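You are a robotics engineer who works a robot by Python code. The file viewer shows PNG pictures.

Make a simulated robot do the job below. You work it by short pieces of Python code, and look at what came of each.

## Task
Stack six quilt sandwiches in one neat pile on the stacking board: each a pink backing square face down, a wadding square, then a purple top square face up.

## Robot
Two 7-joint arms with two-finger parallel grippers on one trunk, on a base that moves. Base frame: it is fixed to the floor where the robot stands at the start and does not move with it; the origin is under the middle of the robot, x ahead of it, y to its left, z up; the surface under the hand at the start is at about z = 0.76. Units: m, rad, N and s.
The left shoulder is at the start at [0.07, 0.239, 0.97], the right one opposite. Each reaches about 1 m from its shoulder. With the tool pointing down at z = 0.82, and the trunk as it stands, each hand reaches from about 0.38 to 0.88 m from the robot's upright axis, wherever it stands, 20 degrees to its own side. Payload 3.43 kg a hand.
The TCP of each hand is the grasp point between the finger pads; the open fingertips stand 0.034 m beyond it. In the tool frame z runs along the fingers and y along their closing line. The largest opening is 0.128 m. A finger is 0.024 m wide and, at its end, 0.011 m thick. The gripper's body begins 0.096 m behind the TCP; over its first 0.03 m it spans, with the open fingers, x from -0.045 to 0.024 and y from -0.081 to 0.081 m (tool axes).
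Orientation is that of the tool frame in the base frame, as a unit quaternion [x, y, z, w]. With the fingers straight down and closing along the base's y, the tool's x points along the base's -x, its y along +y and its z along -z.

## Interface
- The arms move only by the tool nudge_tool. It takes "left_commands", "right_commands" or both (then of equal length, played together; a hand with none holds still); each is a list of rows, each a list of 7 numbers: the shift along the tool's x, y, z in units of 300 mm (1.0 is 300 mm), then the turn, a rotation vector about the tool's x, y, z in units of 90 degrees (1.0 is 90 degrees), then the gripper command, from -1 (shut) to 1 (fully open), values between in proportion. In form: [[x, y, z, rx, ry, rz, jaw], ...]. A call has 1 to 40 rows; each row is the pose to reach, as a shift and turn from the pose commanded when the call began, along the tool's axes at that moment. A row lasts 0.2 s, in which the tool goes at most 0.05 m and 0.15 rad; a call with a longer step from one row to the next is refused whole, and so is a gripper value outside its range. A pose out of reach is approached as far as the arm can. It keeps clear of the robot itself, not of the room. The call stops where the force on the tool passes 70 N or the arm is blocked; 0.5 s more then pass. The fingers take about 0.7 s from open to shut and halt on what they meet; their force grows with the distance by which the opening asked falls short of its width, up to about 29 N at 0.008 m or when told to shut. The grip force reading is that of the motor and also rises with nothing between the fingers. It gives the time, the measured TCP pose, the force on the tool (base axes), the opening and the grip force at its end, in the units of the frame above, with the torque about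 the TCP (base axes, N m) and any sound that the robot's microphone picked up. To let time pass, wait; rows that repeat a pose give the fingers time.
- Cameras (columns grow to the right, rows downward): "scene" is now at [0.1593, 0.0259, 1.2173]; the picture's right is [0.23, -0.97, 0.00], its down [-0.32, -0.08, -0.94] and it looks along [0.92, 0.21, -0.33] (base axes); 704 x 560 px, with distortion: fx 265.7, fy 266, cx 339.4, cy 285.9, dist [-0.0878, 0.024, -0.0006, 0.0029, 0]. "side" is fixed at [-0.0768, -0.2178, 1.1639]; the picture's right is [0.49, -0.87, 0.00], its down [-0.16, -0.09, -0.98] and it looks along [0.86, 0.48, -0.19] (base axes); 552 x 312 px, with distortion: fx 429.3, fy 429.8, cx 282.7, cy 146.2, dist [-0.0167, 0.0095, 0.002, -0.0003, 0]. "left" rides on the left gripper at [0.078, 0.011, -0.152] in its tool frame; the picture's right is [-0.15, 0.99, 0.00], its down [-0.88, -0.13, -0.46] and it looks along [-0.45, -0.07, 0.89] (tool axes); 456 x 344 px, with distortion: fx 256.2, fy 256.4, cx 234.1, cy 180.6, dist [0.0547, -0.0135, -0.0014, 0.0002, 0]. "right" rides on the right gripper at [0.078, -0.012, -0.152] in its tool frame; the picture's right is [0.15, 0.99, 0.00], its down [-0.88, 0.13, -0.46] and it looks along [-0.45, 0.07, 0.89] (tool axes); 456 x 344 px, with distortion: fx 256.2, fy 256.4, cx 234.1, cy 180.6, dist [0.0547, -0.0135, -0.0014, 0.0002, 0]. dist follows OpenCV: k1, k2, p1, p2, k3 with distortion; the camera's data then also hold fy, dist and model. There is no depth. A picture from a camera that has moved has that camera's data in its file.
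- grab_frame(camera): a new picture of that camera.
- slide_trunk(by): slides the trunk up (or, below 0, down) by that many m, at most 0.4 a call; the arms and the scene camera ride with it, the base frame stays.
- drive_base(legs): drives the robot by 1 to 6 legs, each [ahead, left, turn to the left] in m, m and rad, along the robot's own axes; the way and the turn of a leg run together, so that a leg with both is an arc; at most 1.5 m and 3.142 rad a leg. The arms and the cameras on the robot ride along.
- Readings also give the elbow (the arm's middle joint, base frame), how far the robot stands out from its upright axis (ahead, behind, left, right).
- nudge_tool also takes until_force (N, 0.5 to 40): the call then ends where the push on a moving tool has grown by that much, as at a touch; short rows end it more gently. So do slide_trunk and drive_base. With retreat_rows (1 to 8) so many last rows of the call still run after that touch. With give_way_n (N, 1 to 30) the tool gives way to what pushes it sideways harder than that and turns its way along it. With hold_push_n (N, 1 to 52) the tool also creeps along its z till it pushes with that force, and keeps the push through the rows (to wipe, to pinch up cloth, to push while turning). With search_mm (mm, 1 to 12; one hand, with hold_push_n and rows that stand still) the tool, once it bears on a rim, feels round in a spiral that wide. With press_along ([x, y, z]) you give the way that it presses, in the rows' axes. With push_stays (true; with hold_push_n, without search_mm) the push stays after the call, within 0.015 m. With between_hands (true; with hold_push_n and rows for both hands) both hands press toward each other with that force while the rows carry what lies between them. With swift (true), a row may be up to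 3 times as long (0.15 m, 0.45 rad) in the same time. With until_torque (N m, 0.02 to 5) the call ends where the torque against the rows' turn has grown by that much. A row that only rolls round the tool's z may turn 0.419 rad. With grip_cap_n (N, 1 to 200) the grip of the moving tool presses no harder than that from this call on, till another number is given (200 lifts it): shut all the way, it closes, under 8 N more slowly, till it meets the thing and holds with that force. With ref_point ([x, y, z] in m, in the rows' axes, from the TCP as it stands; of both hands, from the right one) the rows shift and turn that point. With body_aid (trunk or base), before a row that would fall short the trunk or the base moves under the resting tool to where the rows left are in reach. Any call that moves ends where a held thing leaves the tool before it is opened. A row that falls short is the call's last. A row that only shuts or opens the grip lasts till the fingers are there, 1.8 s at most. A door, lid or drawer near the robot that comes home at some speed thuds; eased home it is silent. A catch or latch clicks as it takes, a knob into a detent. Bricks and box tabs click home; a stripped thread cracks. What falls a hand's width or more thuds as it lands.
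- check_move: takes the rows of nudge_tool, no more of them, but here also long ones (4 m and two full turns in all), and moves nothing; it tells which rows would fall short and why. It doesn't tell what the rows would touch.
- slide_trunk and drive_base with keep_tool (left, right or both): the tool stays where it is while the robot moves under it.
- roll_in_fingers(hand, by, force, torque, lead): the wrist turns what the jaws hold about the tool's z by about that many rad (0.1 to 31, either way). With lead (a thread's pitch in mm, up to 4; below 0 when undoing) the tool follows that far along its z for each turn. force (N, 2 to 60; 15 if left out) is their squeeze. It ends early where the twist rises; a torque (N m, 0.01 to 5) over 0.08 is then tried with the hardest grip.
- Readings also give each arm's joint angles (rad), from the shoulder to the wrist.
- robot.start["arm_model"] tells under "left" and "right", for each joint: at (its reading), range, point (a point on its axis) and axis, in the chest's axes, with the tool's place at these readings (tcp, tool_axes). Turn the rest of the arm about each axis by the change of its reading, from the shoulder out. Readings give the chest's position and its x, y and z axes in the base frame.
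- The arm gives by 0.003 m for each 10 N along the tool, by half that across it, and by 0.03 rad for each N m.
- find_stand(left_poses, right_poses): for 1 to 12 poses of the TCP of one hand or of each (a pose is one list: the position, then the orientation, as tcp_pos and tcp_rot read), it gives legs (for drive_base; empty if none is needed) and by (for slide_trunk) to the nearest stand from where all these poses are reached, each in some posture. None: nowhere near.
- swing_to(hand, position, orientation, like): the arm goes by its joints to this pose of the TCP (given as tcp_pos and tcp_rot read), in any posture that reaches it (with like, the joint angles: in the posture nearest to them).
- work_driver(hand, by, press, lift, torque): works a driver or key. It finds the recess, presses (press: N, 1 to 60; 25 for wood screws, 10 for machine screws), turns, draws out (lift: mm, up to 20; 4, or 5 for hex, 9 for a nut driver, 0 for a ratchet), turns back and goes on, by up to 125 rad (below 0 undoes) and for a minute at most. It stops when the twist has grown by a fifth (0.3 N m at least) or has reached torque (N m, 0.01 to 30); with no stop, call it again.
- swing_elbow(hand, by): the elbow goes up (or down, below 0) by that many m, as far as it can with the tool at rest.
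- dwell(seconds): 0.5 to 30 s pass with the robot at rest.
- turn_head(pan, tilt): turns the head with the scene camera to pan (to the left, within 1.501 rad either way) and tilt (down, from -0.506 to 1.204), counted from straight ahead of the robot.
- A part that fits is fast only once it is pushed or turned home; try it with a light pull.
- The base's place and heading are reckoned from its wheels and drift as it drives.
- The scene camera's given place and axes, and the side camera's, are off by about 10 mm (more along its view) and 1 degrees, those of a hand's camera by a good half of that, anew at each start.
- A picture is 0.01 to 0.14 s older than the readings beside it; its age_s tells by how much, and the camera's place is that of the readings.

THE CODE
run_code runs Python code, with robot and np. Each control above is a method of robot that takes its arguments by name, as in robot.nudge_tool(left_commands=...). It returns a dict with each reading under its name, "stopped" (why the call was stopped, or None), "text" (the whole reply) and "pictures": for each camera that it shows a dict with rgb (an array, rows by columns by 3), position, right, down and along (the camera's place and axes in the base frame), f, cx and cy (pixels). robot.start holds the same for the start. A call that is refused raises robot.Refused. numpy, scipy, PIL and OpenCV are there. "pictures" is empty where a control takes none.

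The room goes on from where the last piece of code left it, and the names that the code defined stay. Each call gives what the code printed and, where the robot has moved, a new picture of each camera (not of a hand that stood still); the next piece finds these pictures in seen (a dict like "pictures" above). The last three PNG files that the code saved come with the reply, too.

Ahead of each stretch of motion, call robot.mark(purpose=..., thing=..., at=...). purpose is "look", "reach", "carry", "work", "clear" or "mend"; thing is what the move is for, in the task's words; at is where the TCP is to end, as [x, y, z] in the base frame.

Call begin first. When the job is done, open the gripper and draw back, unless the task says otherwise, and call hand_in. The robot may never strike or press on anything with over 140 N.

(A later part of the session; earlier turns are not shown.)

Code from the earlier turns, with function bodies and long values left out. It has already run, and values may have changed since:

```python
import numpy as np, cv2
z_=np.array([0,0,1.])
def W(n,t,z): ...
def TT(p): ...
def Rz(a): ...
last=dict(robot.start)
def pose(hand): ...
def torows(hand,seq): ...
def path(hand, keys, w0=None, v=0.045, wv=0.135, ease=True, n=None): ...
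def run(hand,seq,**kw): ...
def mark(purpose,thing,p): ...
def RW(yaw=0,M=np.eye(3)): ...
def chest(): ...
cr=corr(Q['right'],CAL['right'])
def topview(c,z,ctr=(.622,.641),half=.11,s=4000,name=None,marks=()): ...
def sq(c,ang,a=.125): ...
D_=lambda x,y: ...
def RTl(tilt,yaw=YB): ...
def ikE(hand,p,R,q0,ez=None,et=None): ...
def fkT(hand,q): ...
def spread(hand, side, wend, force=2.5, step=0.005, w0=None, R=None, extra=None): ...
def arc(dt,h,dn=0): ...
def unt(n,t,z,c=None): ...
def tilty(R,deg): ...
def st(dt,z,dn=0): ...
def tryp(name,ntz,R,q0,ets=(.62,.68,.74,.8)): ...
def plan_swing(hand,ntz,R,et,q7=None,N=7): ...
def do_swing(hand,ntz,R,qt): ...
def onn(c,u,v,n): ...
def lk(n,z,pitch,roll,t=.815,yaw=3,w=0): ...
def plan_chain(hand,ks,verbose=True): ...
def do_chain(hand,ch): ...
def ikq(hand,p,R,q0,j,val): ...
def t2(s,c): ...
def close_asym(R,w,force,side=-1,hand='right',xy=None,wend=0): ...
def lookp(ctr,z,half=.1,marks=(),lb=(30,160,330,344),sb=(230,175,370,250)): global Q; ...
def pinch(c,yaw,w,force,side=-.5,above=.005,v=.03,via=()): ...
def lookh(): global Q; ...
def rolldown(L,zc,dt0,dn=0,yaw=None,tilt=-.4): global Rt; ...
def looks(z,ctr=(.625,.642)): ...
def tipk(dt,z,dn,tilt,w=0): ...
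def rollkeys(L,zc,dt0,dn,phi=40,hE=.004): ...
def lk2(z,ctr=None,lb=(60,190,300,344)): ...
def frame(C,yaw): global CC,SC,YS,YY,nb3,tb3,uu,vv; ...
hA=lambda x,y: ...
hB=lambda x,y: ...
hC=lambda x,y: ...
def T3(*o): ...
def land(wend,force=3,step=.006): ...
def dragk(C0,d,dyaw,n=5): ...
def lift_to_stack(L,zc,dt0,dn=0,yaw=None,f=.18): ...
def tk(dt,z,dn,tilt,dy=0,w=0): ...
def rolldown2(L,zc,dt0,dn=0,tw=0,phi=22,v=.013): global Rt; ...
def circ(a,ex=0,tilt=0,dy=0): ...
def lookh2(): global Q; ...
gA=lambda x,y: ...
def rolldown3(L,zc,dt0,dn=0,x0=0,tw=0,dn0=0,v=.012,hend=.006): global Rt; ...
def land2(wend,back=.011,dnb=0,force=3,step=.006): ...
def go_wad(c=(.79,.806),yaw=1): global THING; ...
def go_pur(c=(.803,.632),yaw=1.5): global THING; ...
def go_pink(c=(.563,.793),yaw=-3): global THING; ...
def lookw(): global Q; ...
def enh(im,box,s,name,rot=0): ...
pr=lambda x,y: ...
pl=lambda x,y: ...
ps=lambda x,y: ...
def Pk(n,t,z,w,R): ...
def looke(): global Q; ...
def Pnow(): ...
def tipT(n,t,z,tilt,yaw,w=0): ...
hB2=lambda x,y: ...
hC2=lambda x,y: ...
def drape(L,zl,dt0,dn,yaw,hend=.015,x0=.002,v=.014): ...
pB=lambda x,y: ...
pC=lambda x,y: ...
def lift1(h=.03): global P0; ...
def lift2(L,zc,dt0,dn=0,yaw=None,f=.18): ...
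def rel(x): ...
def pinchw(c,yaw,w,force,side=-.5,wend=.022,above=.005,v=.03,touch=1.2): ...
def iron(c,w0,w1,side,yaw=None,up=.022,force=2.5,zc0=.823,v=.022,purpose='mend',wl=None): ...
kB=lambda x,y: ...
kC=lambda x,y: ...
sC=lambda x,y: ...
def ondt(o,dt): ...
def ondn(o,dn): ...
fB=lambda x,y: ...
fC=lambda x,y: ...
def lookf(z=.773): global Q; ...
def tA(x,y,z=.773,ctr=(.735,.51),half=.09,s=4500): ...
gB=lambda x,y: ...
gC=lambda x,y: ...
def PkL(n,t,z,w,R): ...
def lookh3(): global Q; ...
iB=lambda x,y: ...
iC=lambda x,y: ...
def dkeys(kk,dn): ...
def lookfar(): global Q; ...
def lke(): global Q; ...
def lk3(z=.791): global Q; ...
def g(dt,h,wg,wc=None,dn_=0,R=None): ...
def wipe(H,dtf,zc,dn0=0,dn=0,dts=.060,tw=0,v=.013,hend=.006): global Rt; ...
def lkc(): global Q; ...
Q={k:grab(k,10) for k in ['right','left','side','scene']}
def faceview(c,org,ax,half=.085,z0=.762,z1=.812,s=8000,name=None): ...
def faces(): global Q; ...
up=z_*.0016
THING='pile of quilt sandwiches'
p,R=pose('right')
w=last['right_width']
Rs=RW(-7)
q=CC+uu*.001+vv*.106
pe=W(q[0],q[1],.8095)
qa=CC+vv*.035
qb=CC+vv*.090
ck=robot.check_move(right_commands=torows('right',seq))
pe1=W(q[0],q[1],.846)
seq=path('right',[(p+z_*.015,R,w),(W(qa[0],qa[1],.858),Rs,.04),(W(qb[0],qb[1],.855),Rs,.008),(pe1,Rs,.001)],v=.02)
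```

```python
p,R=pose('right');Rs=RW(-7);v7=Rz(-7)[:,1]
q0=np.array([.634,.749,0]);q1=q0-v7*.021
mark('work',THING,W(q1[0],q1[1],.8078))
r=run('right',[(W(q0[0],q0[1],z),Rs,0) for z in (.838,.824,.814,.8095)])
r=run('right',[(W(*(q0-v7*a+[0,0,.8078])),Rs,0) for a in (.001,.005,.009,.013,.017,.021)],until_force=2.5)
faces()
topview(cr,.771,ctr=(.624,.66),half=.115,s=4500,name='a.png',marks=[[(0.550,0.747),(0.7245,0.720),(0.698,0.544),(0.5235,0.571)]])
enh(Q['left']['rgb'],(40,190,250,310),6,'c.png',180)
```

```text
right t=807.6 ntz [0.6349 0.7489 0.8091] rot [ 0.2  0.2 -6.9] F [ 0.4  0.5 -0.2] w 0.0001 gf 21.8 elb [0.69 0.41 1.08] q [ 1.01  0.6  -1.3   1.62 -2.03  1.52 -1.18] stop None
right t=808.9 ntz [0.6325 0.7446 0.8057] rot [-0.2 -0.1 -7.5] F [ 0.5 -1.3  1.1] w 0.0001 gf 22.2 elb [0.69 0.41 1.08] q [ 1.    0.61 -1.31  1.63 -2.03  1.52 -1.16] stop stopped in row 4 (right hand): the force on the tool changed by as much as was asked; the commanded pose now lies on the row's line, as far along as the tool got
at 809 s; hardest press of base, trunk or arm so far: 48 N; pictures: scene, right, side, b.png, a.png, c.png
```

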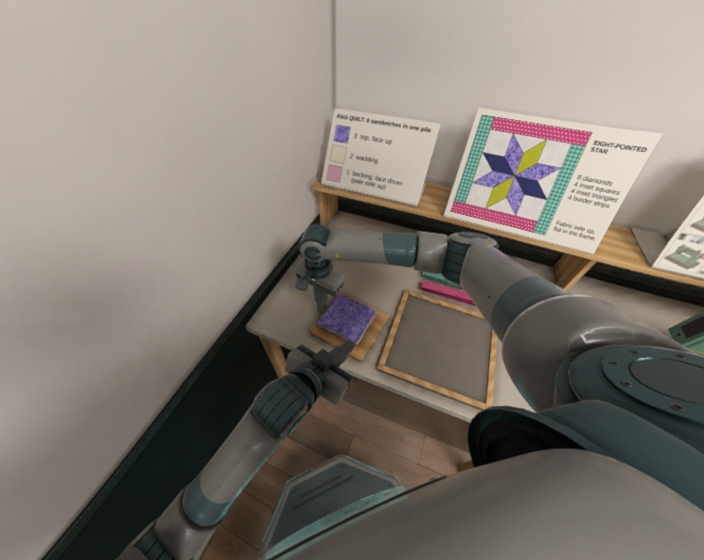

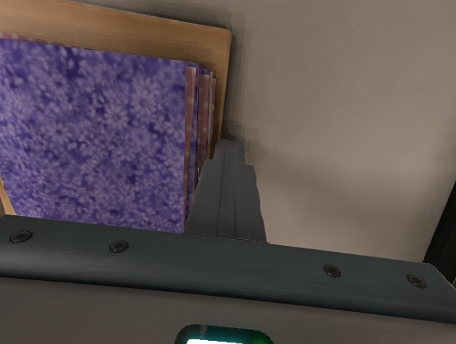

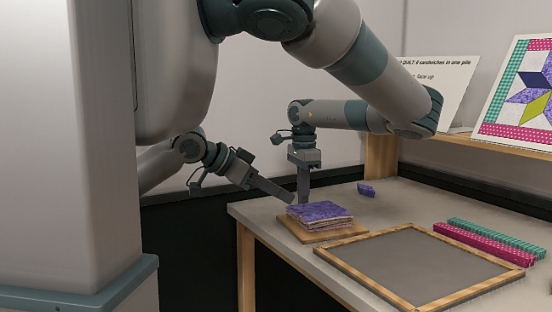

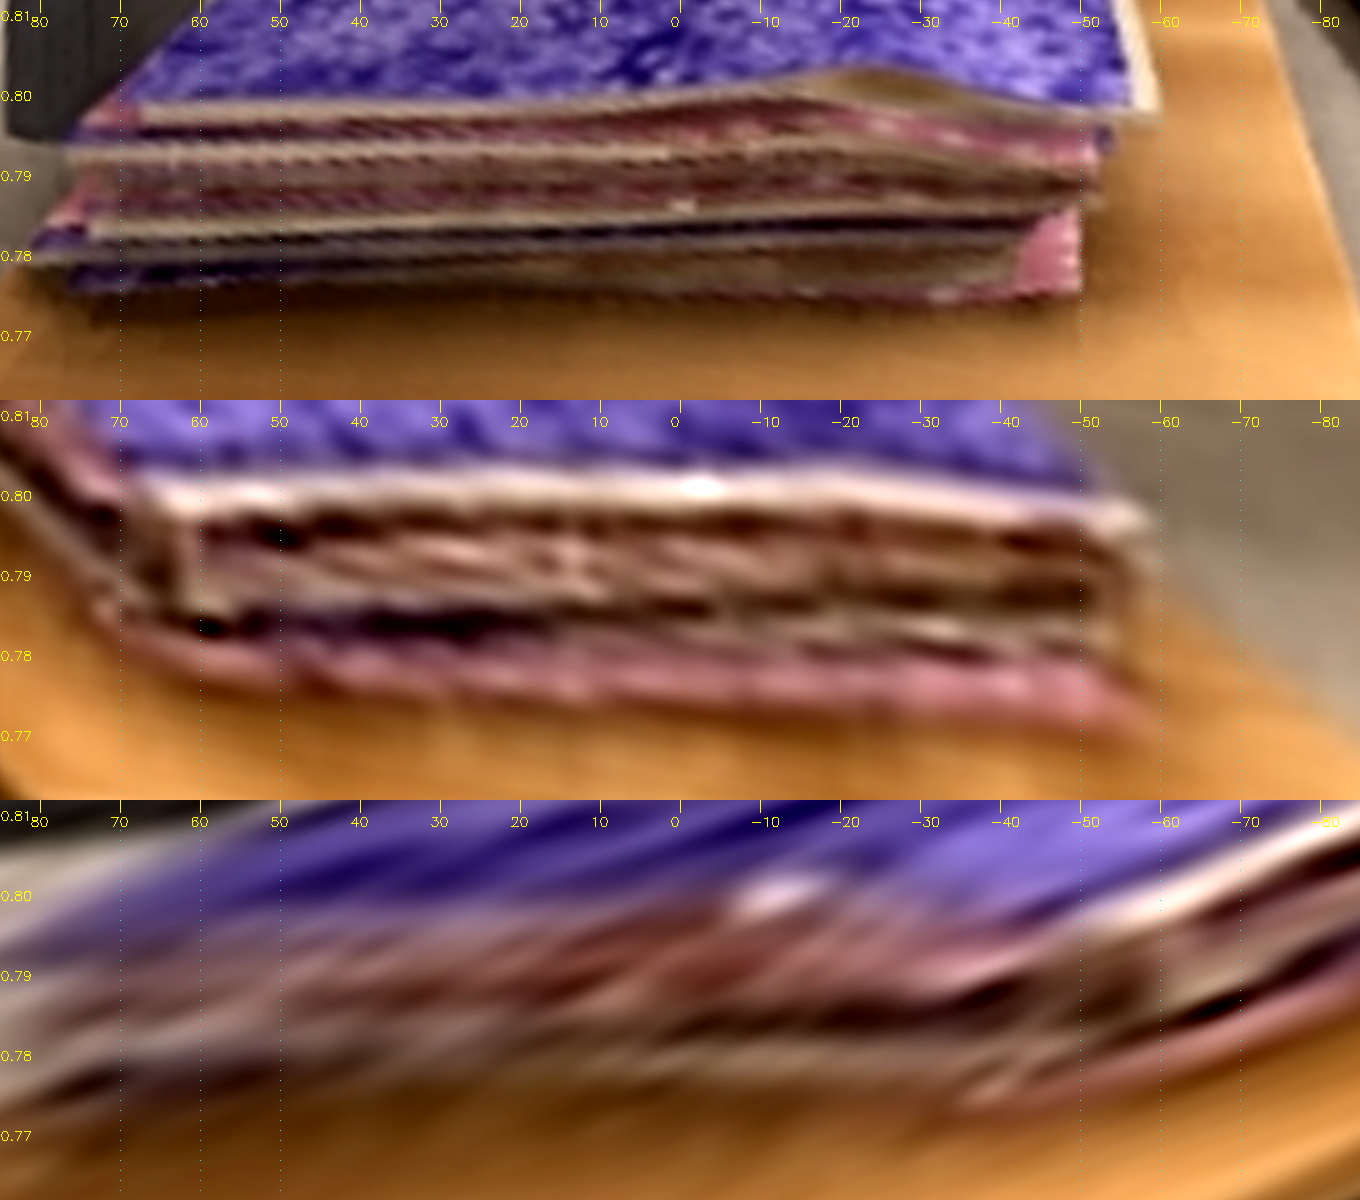

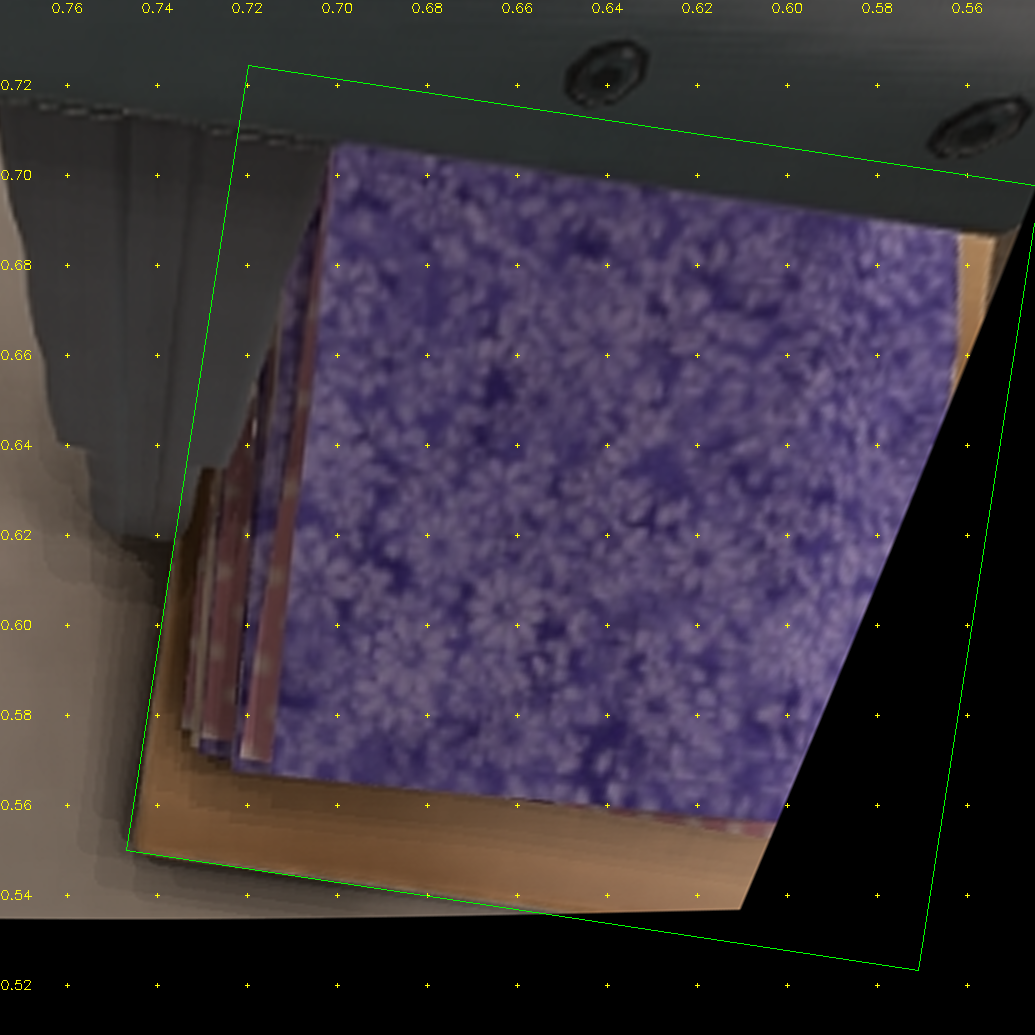

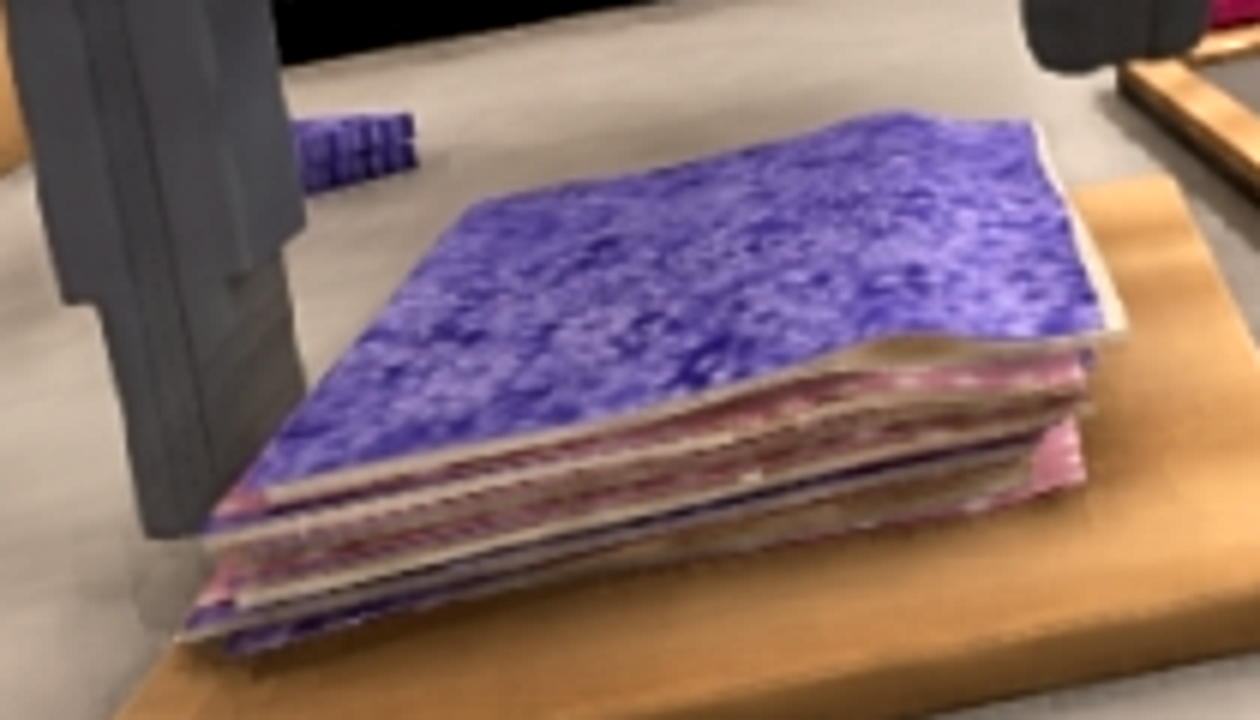

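```python
p,R=pose('right');pt=TT(p)
q0=np.array([.6335,.7455,0]);q1=q0-v7*.0185
mark('work',THING,W(q1[0],q1[1],.8105))
r=run('right',[(W(*(q0+[0,0,.8098])),Rs,0)]+[(W(*(q0-v7*a+[0,0,.8105])),Rs,0) for a in (.001,.004,.008,.012,.016,.0185)],until_force=3.5)
faces()
topview(cr,.771,ctr=(.624,.66),half=.115,s=4500,name='a.png',marks=[[(0.550,0.747),(0.7245,0.720),(0.698,0.544),(0.5235,0.571)]])
enh(Q['left']['rgb'],(40,190,250,310),6,'c.png',180)
```

```text
right t=810.8 ntz [0.6318 0.7285 0.8112] rot [ 0.3  0.1 -6.8] F [-0.4 -0.5 -0.3] w 0.0001 gf 21.3 elb [0.7  0.4  1.08] q [ 1.    0.65 -1.3   1.7  -2.04  1.52 -1.15] stop None
at 811 s; hardest press of base, trunk or arm so far: 48 N; pictures: scene, right, side, b.png, a.png, c.png
```

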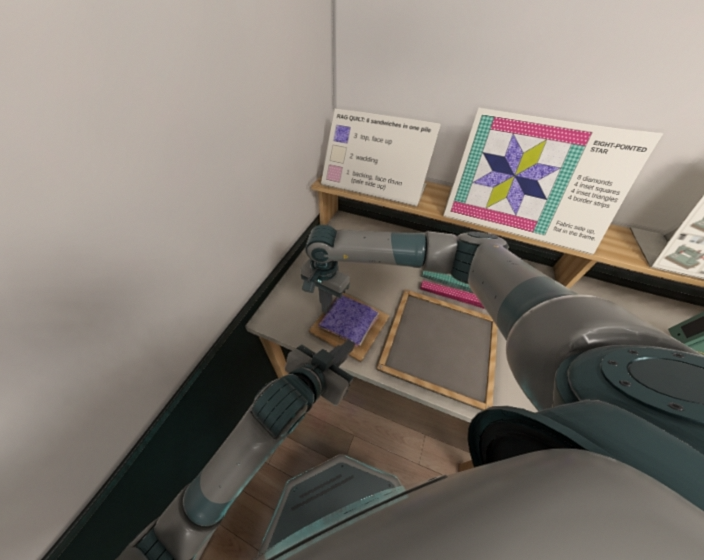

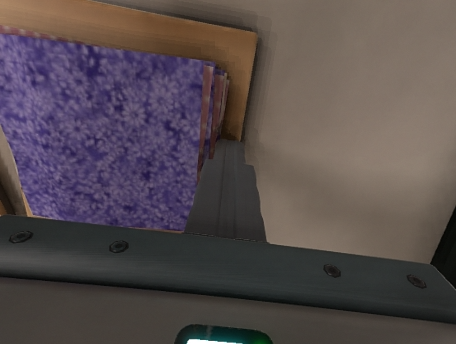

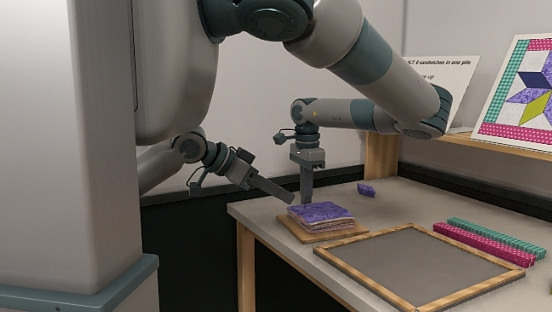

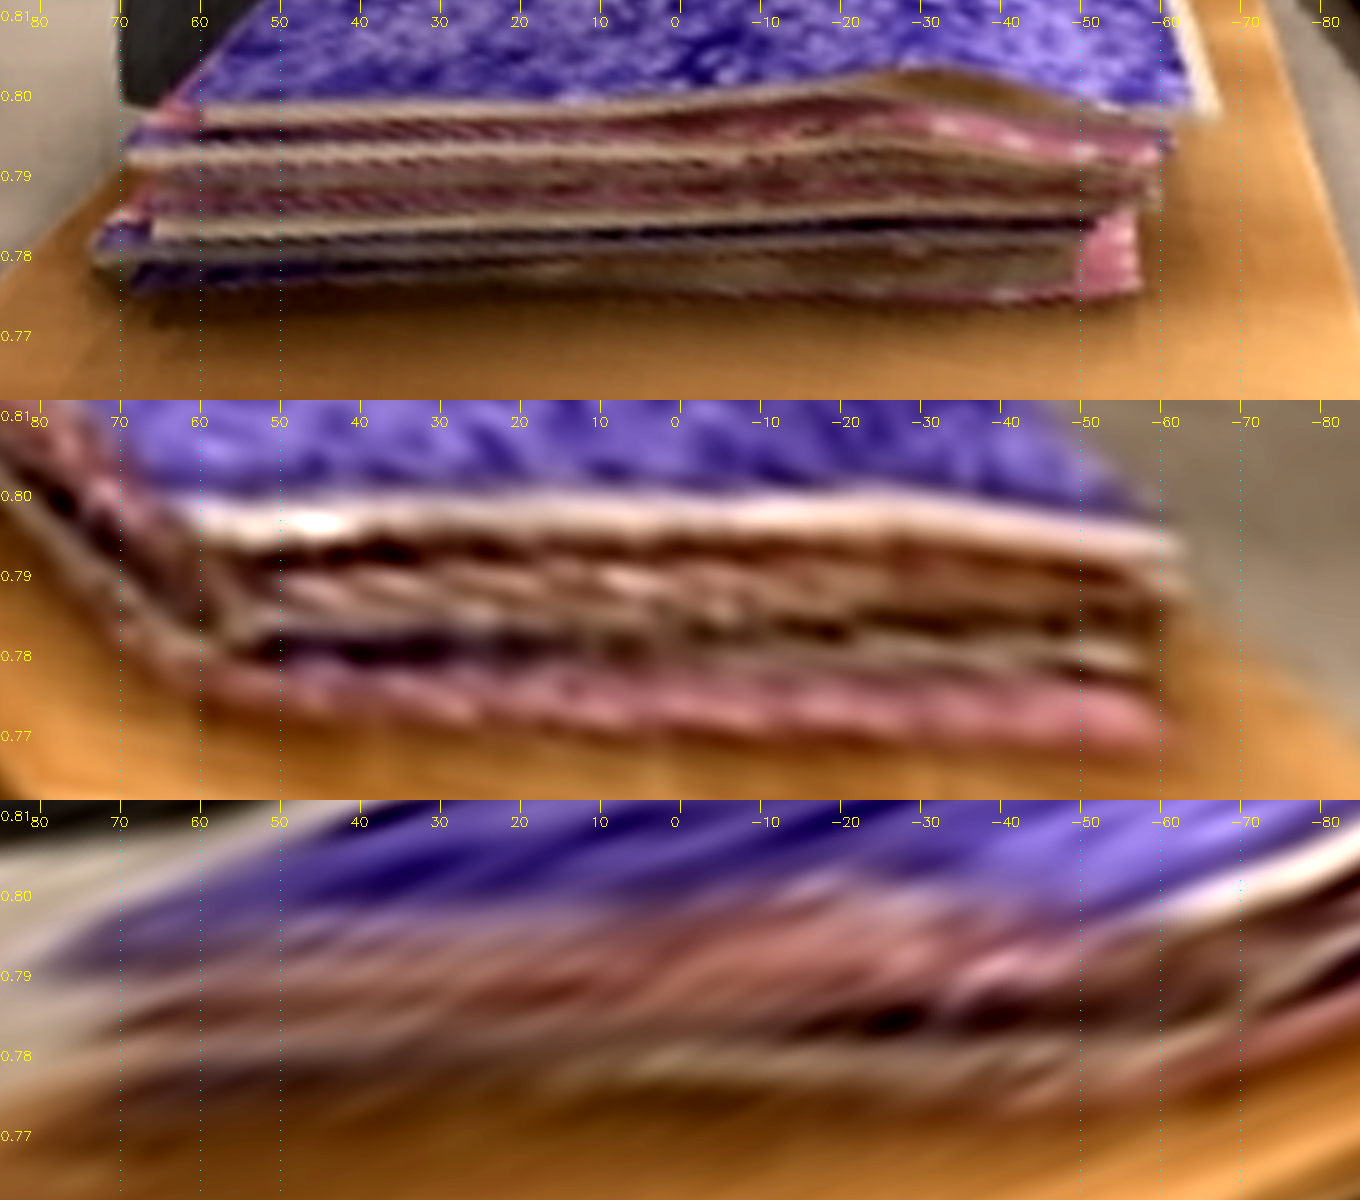

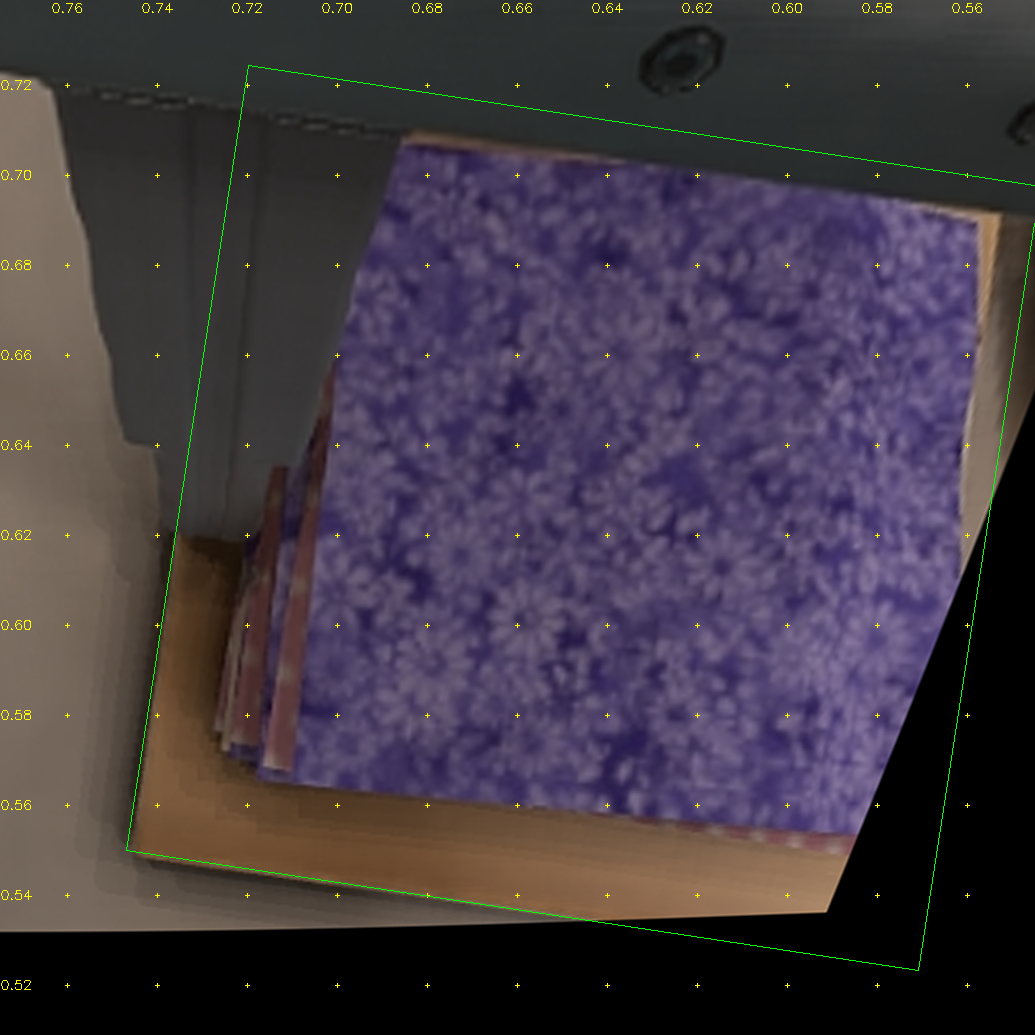

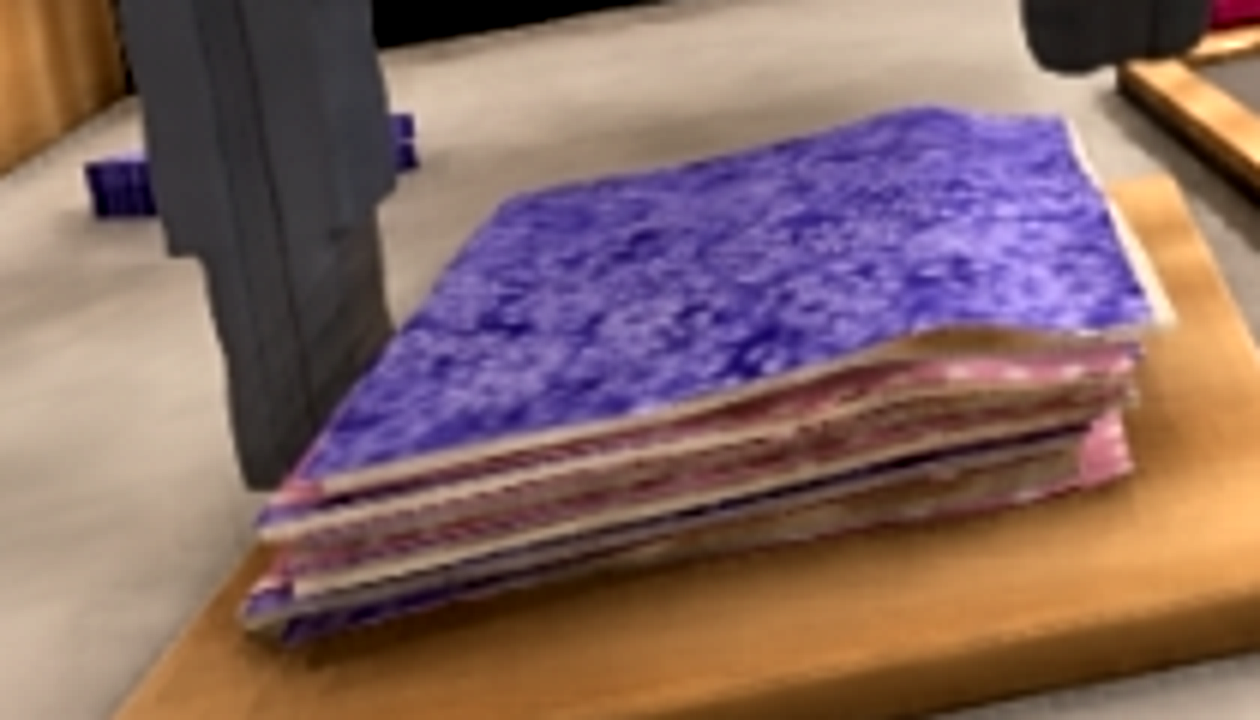

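```python
p,R=pose('right');pt=TT(p);pt0=np.array([pt[0],pt[1],0.])
THING='top quilt sandwich'
Rs=RW(-6);v6=Rz(-6)[:,1]
qr=CC+uu*.000-vv*.090
pe=W(qr[0],qr[1],.819);mark('reach',THING,pe)
kk=[(W(*(pt0+v7*.005+[0,0,.813])),R,0),(W(*(pt0+v7*.007+[0,0,.835])),R,0),(W(*(pt0-v7*.010+[0,0,.856])),Rs,0),(W(CC[0],CC[1],.860),Rs,0),(W(*(qr+v7*.015+[0,0,.856])),Rs,0),(W(qr[0],qr[1],.842),Rs,0),(W(qr[0],qr[1],.828),Rs,0),(pe,Rs,0)]
seq=path('right',kk,v=.02);print(len(seq))
r=run('right',seq)
faces()
topview(cr,.799,ctr=(.624,.63),half=.1,s=5000,name='a.png',marks=[sq(CC,YY,.123)])
enh(Q['left']['rgb'],(70,190,280,310),6,'c.png',180)
```

```text
14
right t=814.4 ntz [0.6122 0.5516 0.819 ] rot [-0.2 -0.2 -6.2] F [-0.8  0.2  0. ] w 0.0001 gf 21.3 elb [0.72 0.23 1.11] q [ 0.84  1.02 -1.3   2.15 -2.08  1.47 -1.05] stop None
at 814 s; hardest press of base, trunk or arm so far: 48 N; pictures: scene, right, side, b.png, a.png, c.png
```

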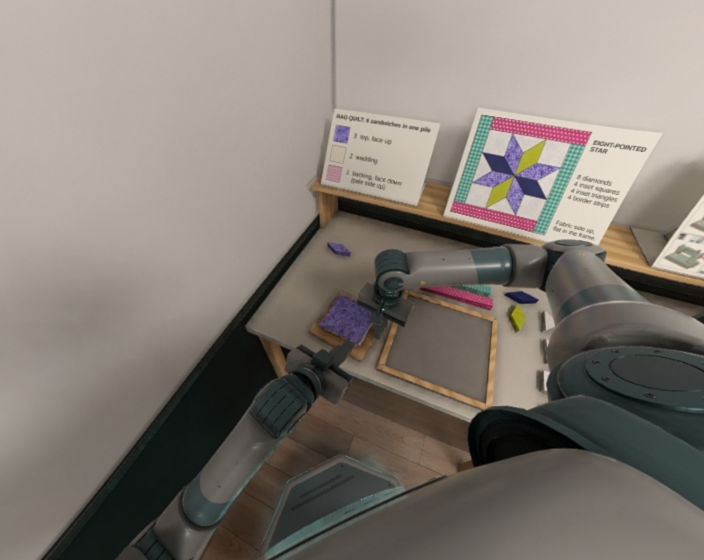

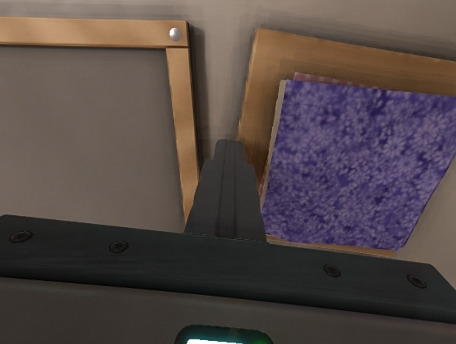

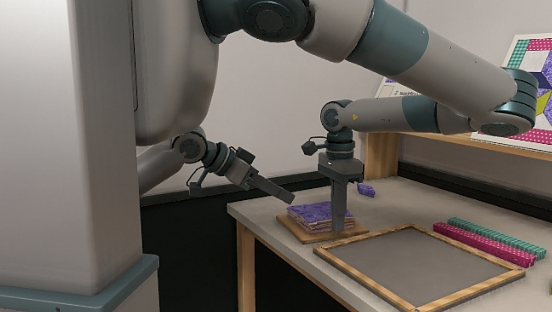

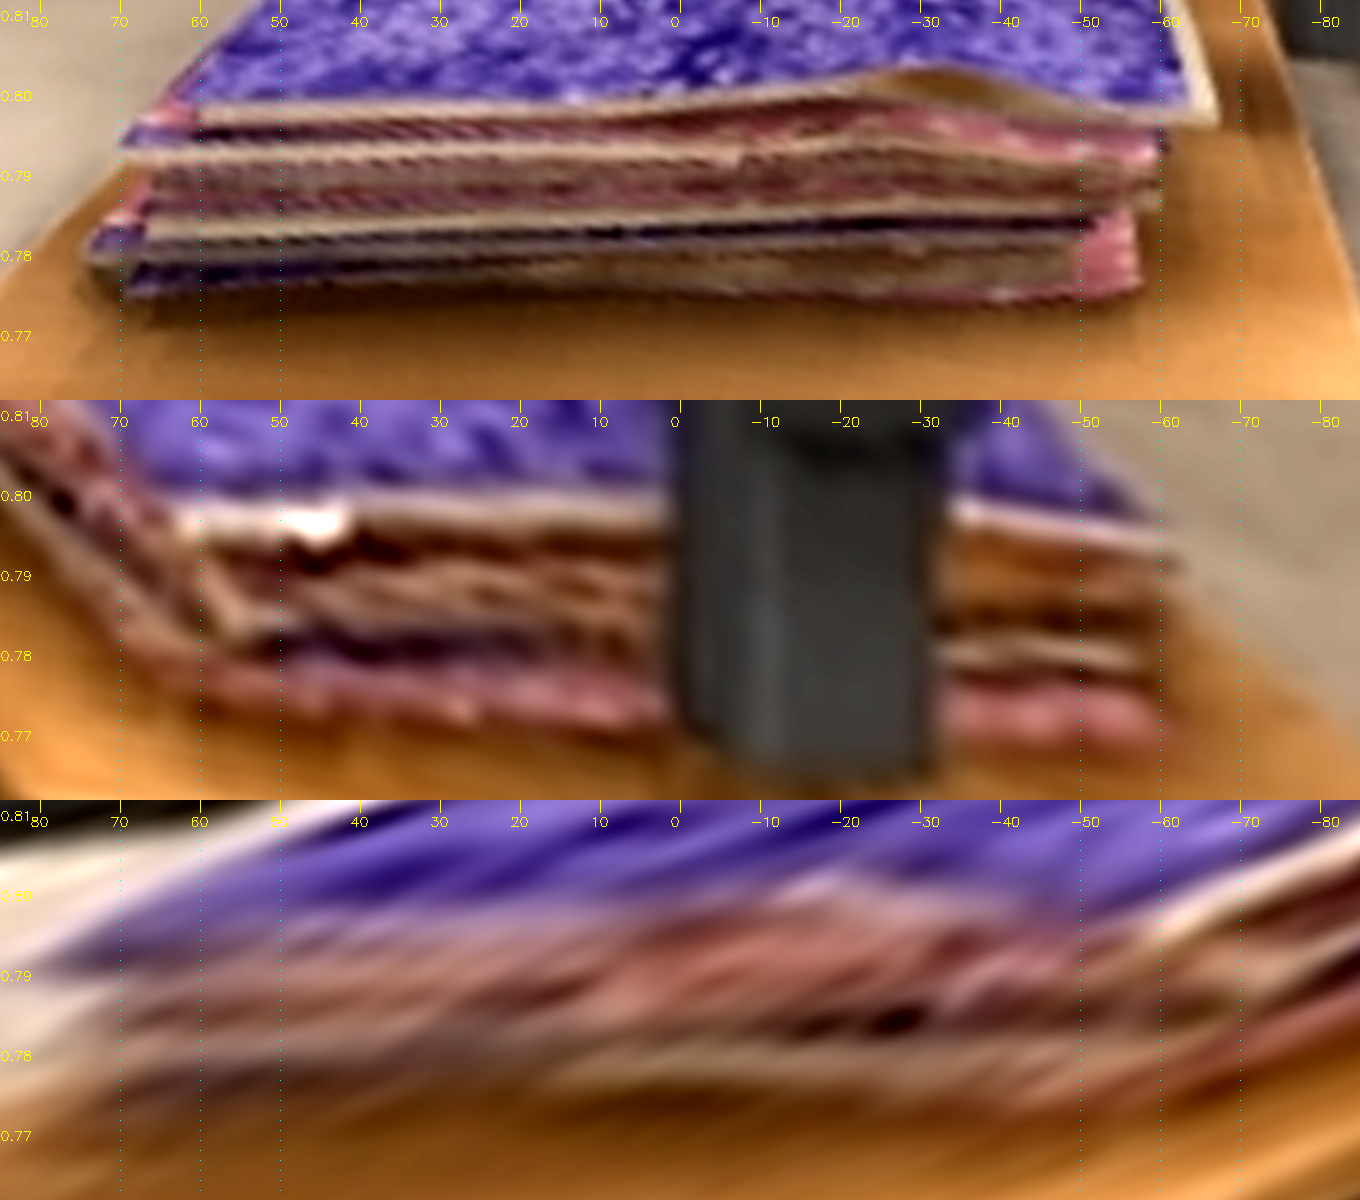

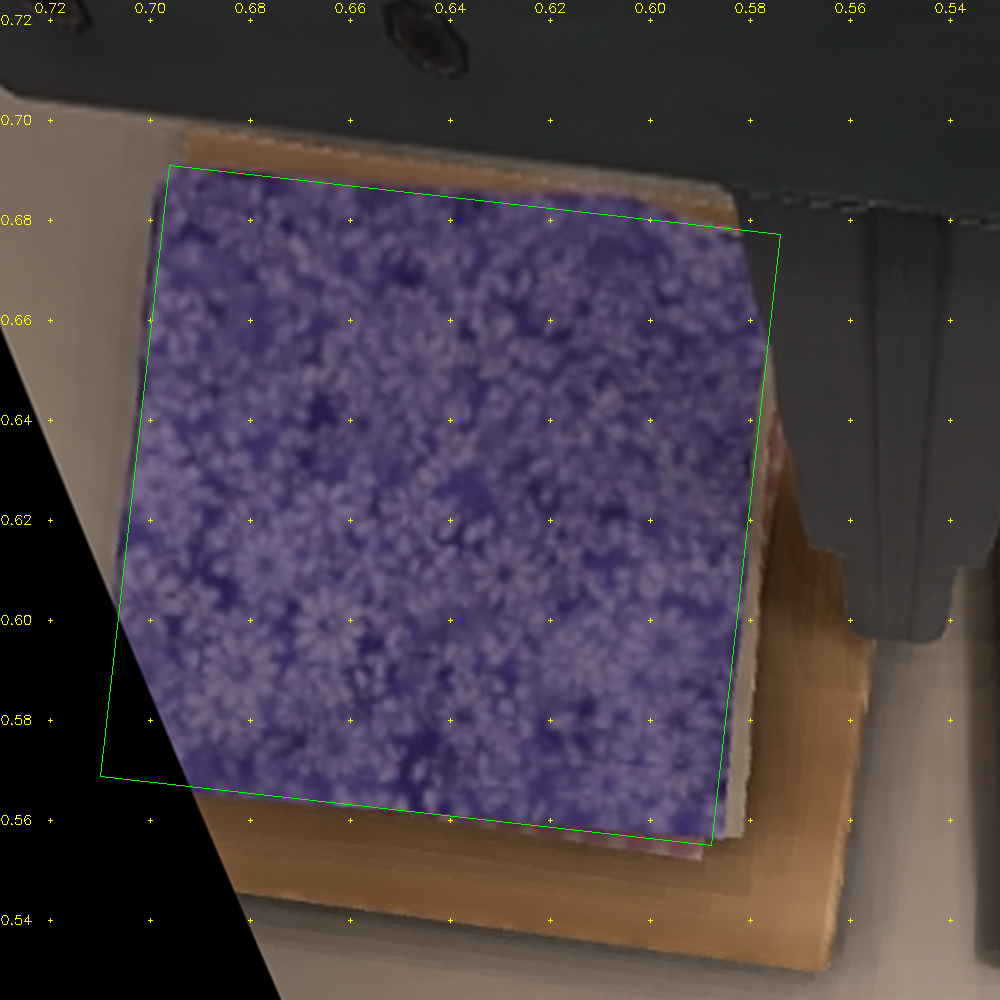

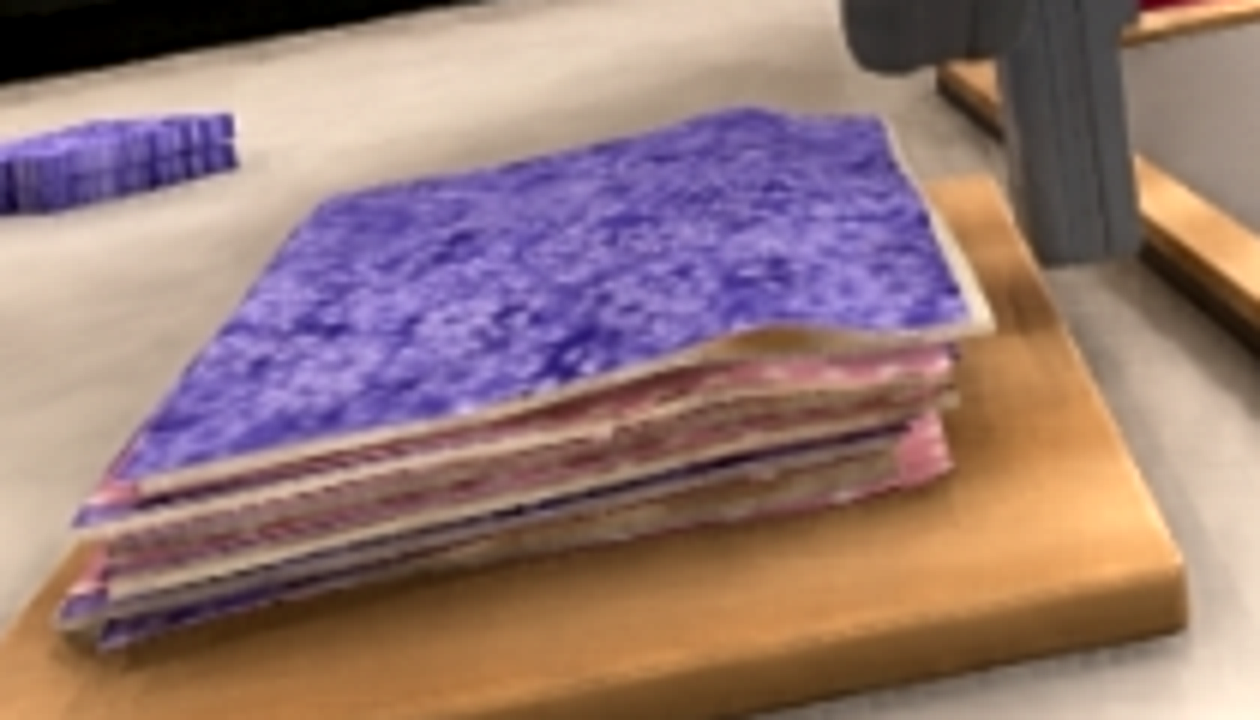

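```python
p,R=pose('right');pt=TT(p)
mark('work',THING,p+W(*v6)*.018)
r=run('right',[(W(*(np.array([pt[0],pt[1],.8195])+v6*a)),Rs,0) for a in (.003,.008,.012,.015,.018)],until_force=3.5)
faces()
topview(cr,.799,ctr=(.624,.63),half=.1,s=5000,name='a.png',marks=[sq(CC,YY,.123)])
enh(Q['left']['rgb'],(70,190,280,310),6,'c.png',180)
```

```text
right t=816.1 ntz [0.6146 0.5692 0.8188] rot [-0.2 -0.1 -5.7] F [ 0.5 -0.   0.4] w 0.0001 gf 21.4 elb [0.72 0.25 1.1 ] q [ 0.86  0.98 -1.3   2.11 -2.07  1.49 -1.07] stop None
at 816 s; hardest press of base, trunk or arm so far: 48 N; pictures: scene, right, side, b.png, a.png, c.png
```

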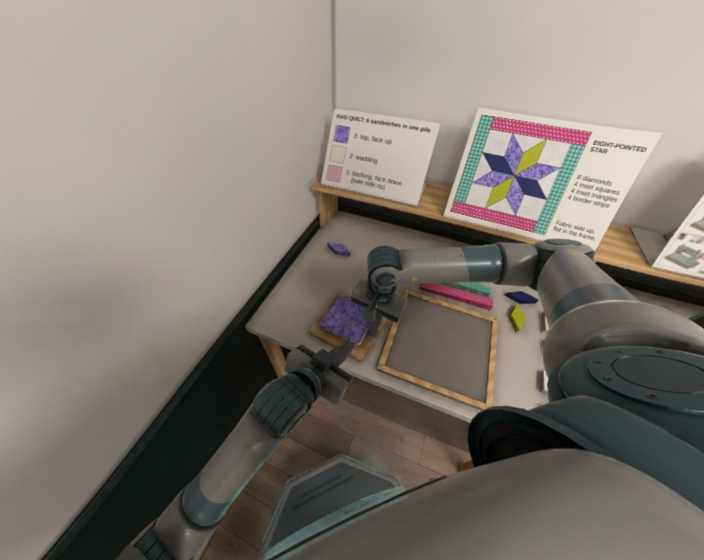

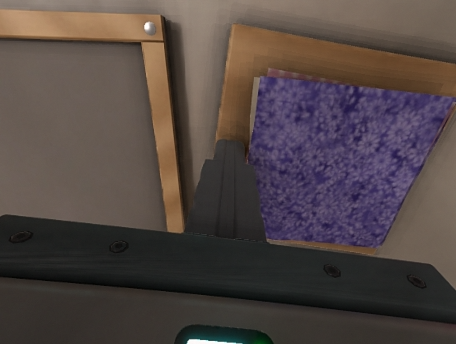

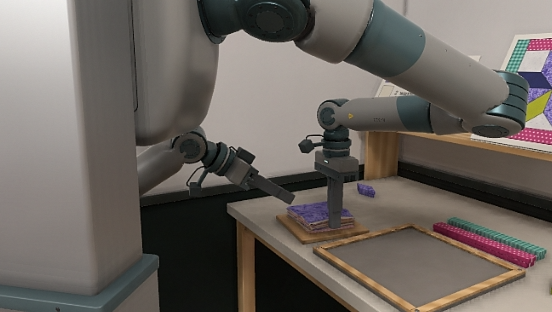

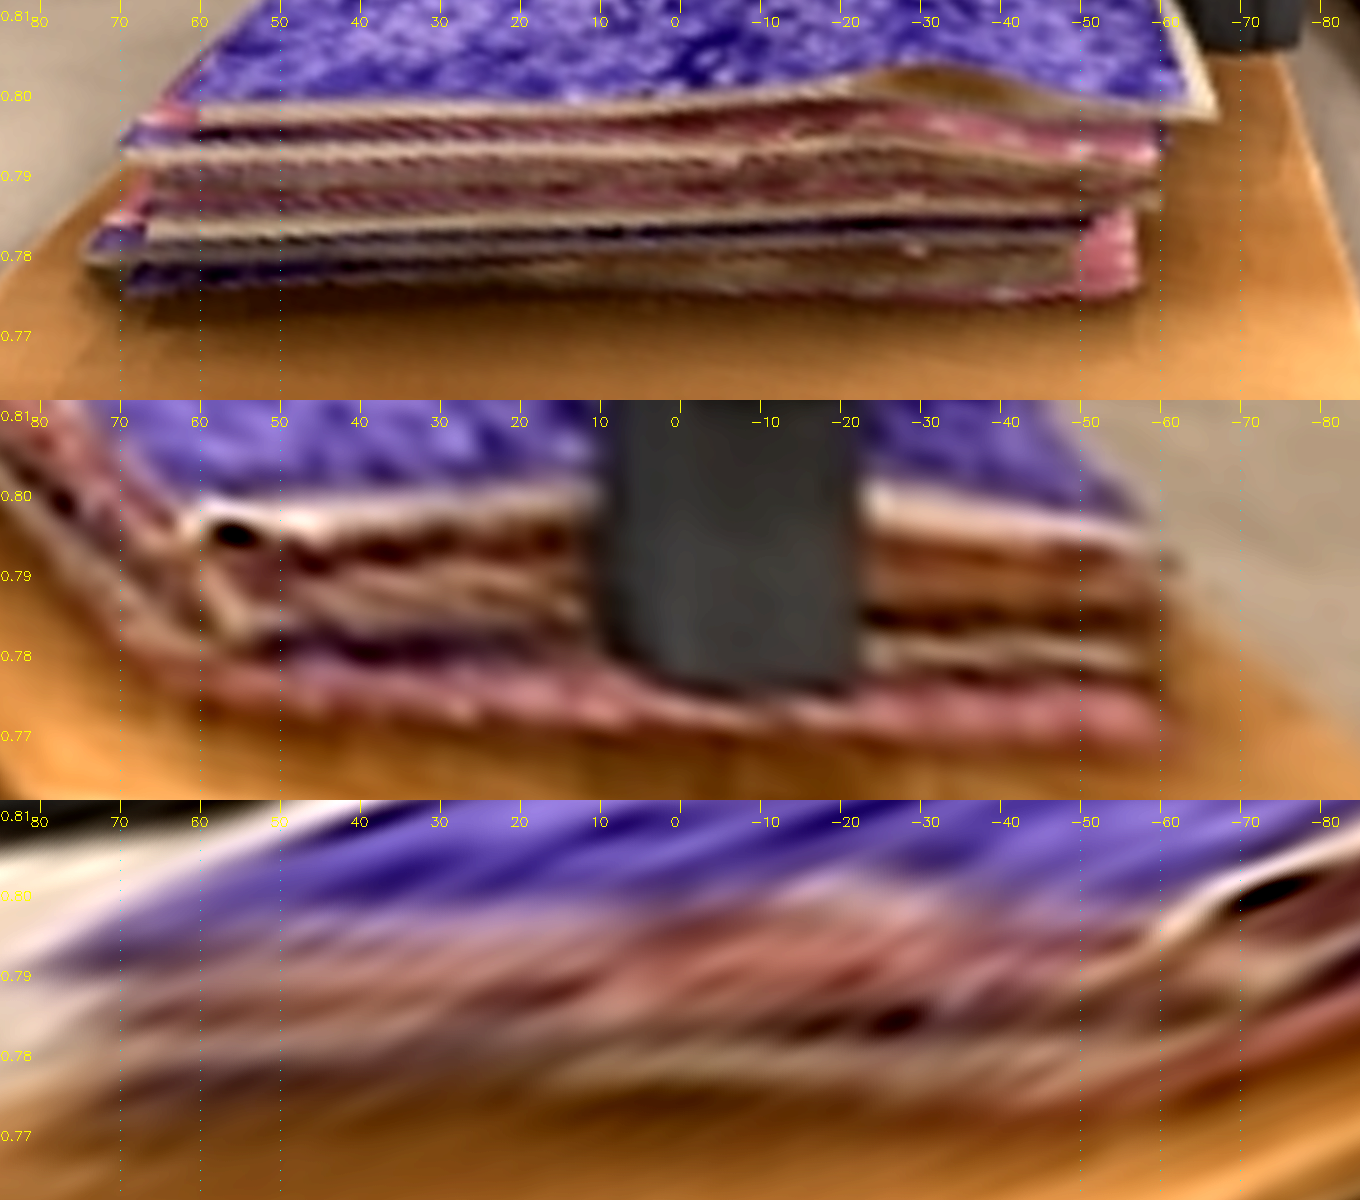

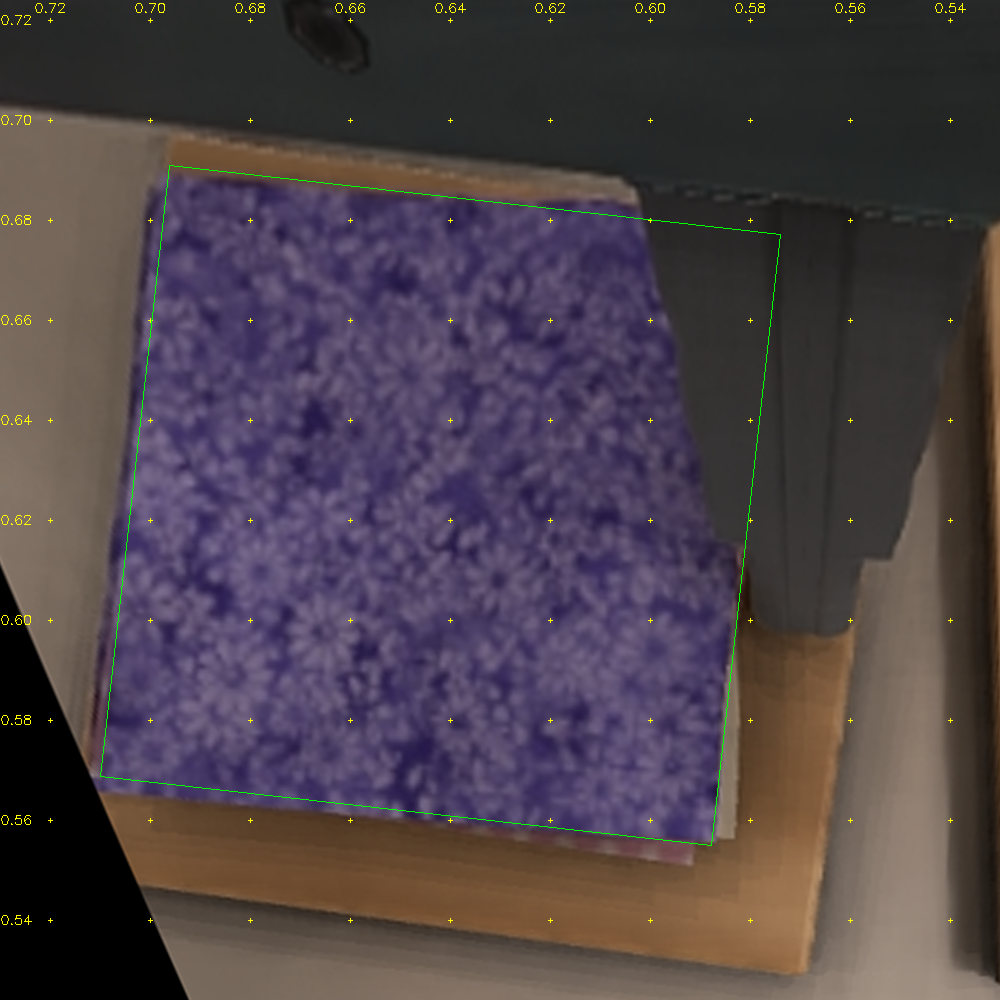

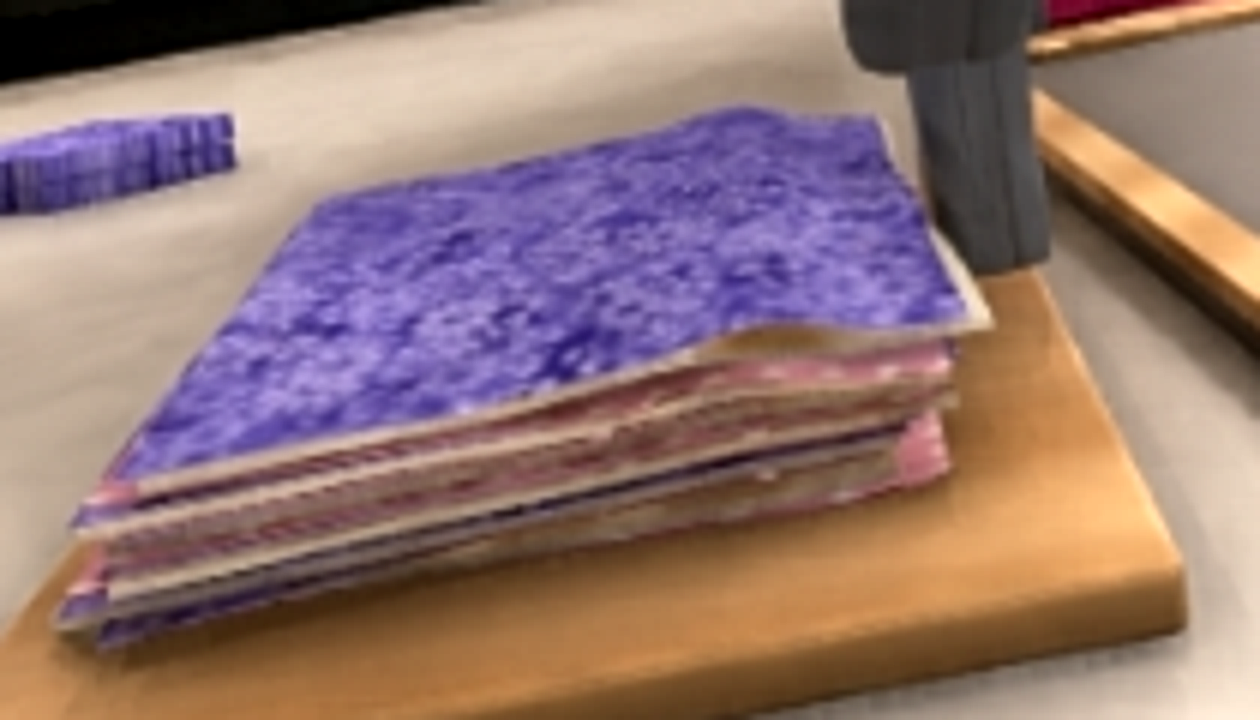

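```python
p,R=pose('right');pt=TT(p)
mark('work',THING,p+W(*v6)*.004)
r=run('right',[(W(*(np.array([pt[0],pt[1],.8192])+v6*a)),Rs,0) for a in (.002,.004)],until_force=3.5)
faces()
topview(cr,.799,ctr=(.624,.63),half=.1,s=5000,name='a.png',marks=[sq(CC,YY,.123)])
enh(Q['left']['rgb'],(70,190,280,310),6,'c.png',180)
```

```text
right t=817.0 ntz [0.6152 0.5733 0.8187] rot [ 0.3  0.3 -6.3] F [ 0.3  0.4 -1. ] w 0.0001 gf 22.5 elb [0.71 0.25 1.1 ] q [ 0.86  0.98 -1.3   2.1  -2.06  1.48 -1.06] stop None
at 817 s; hardest press of base, trunk or arm so far: 48 N; pictures: scene, right, side, b.png, a.png, c.png
```

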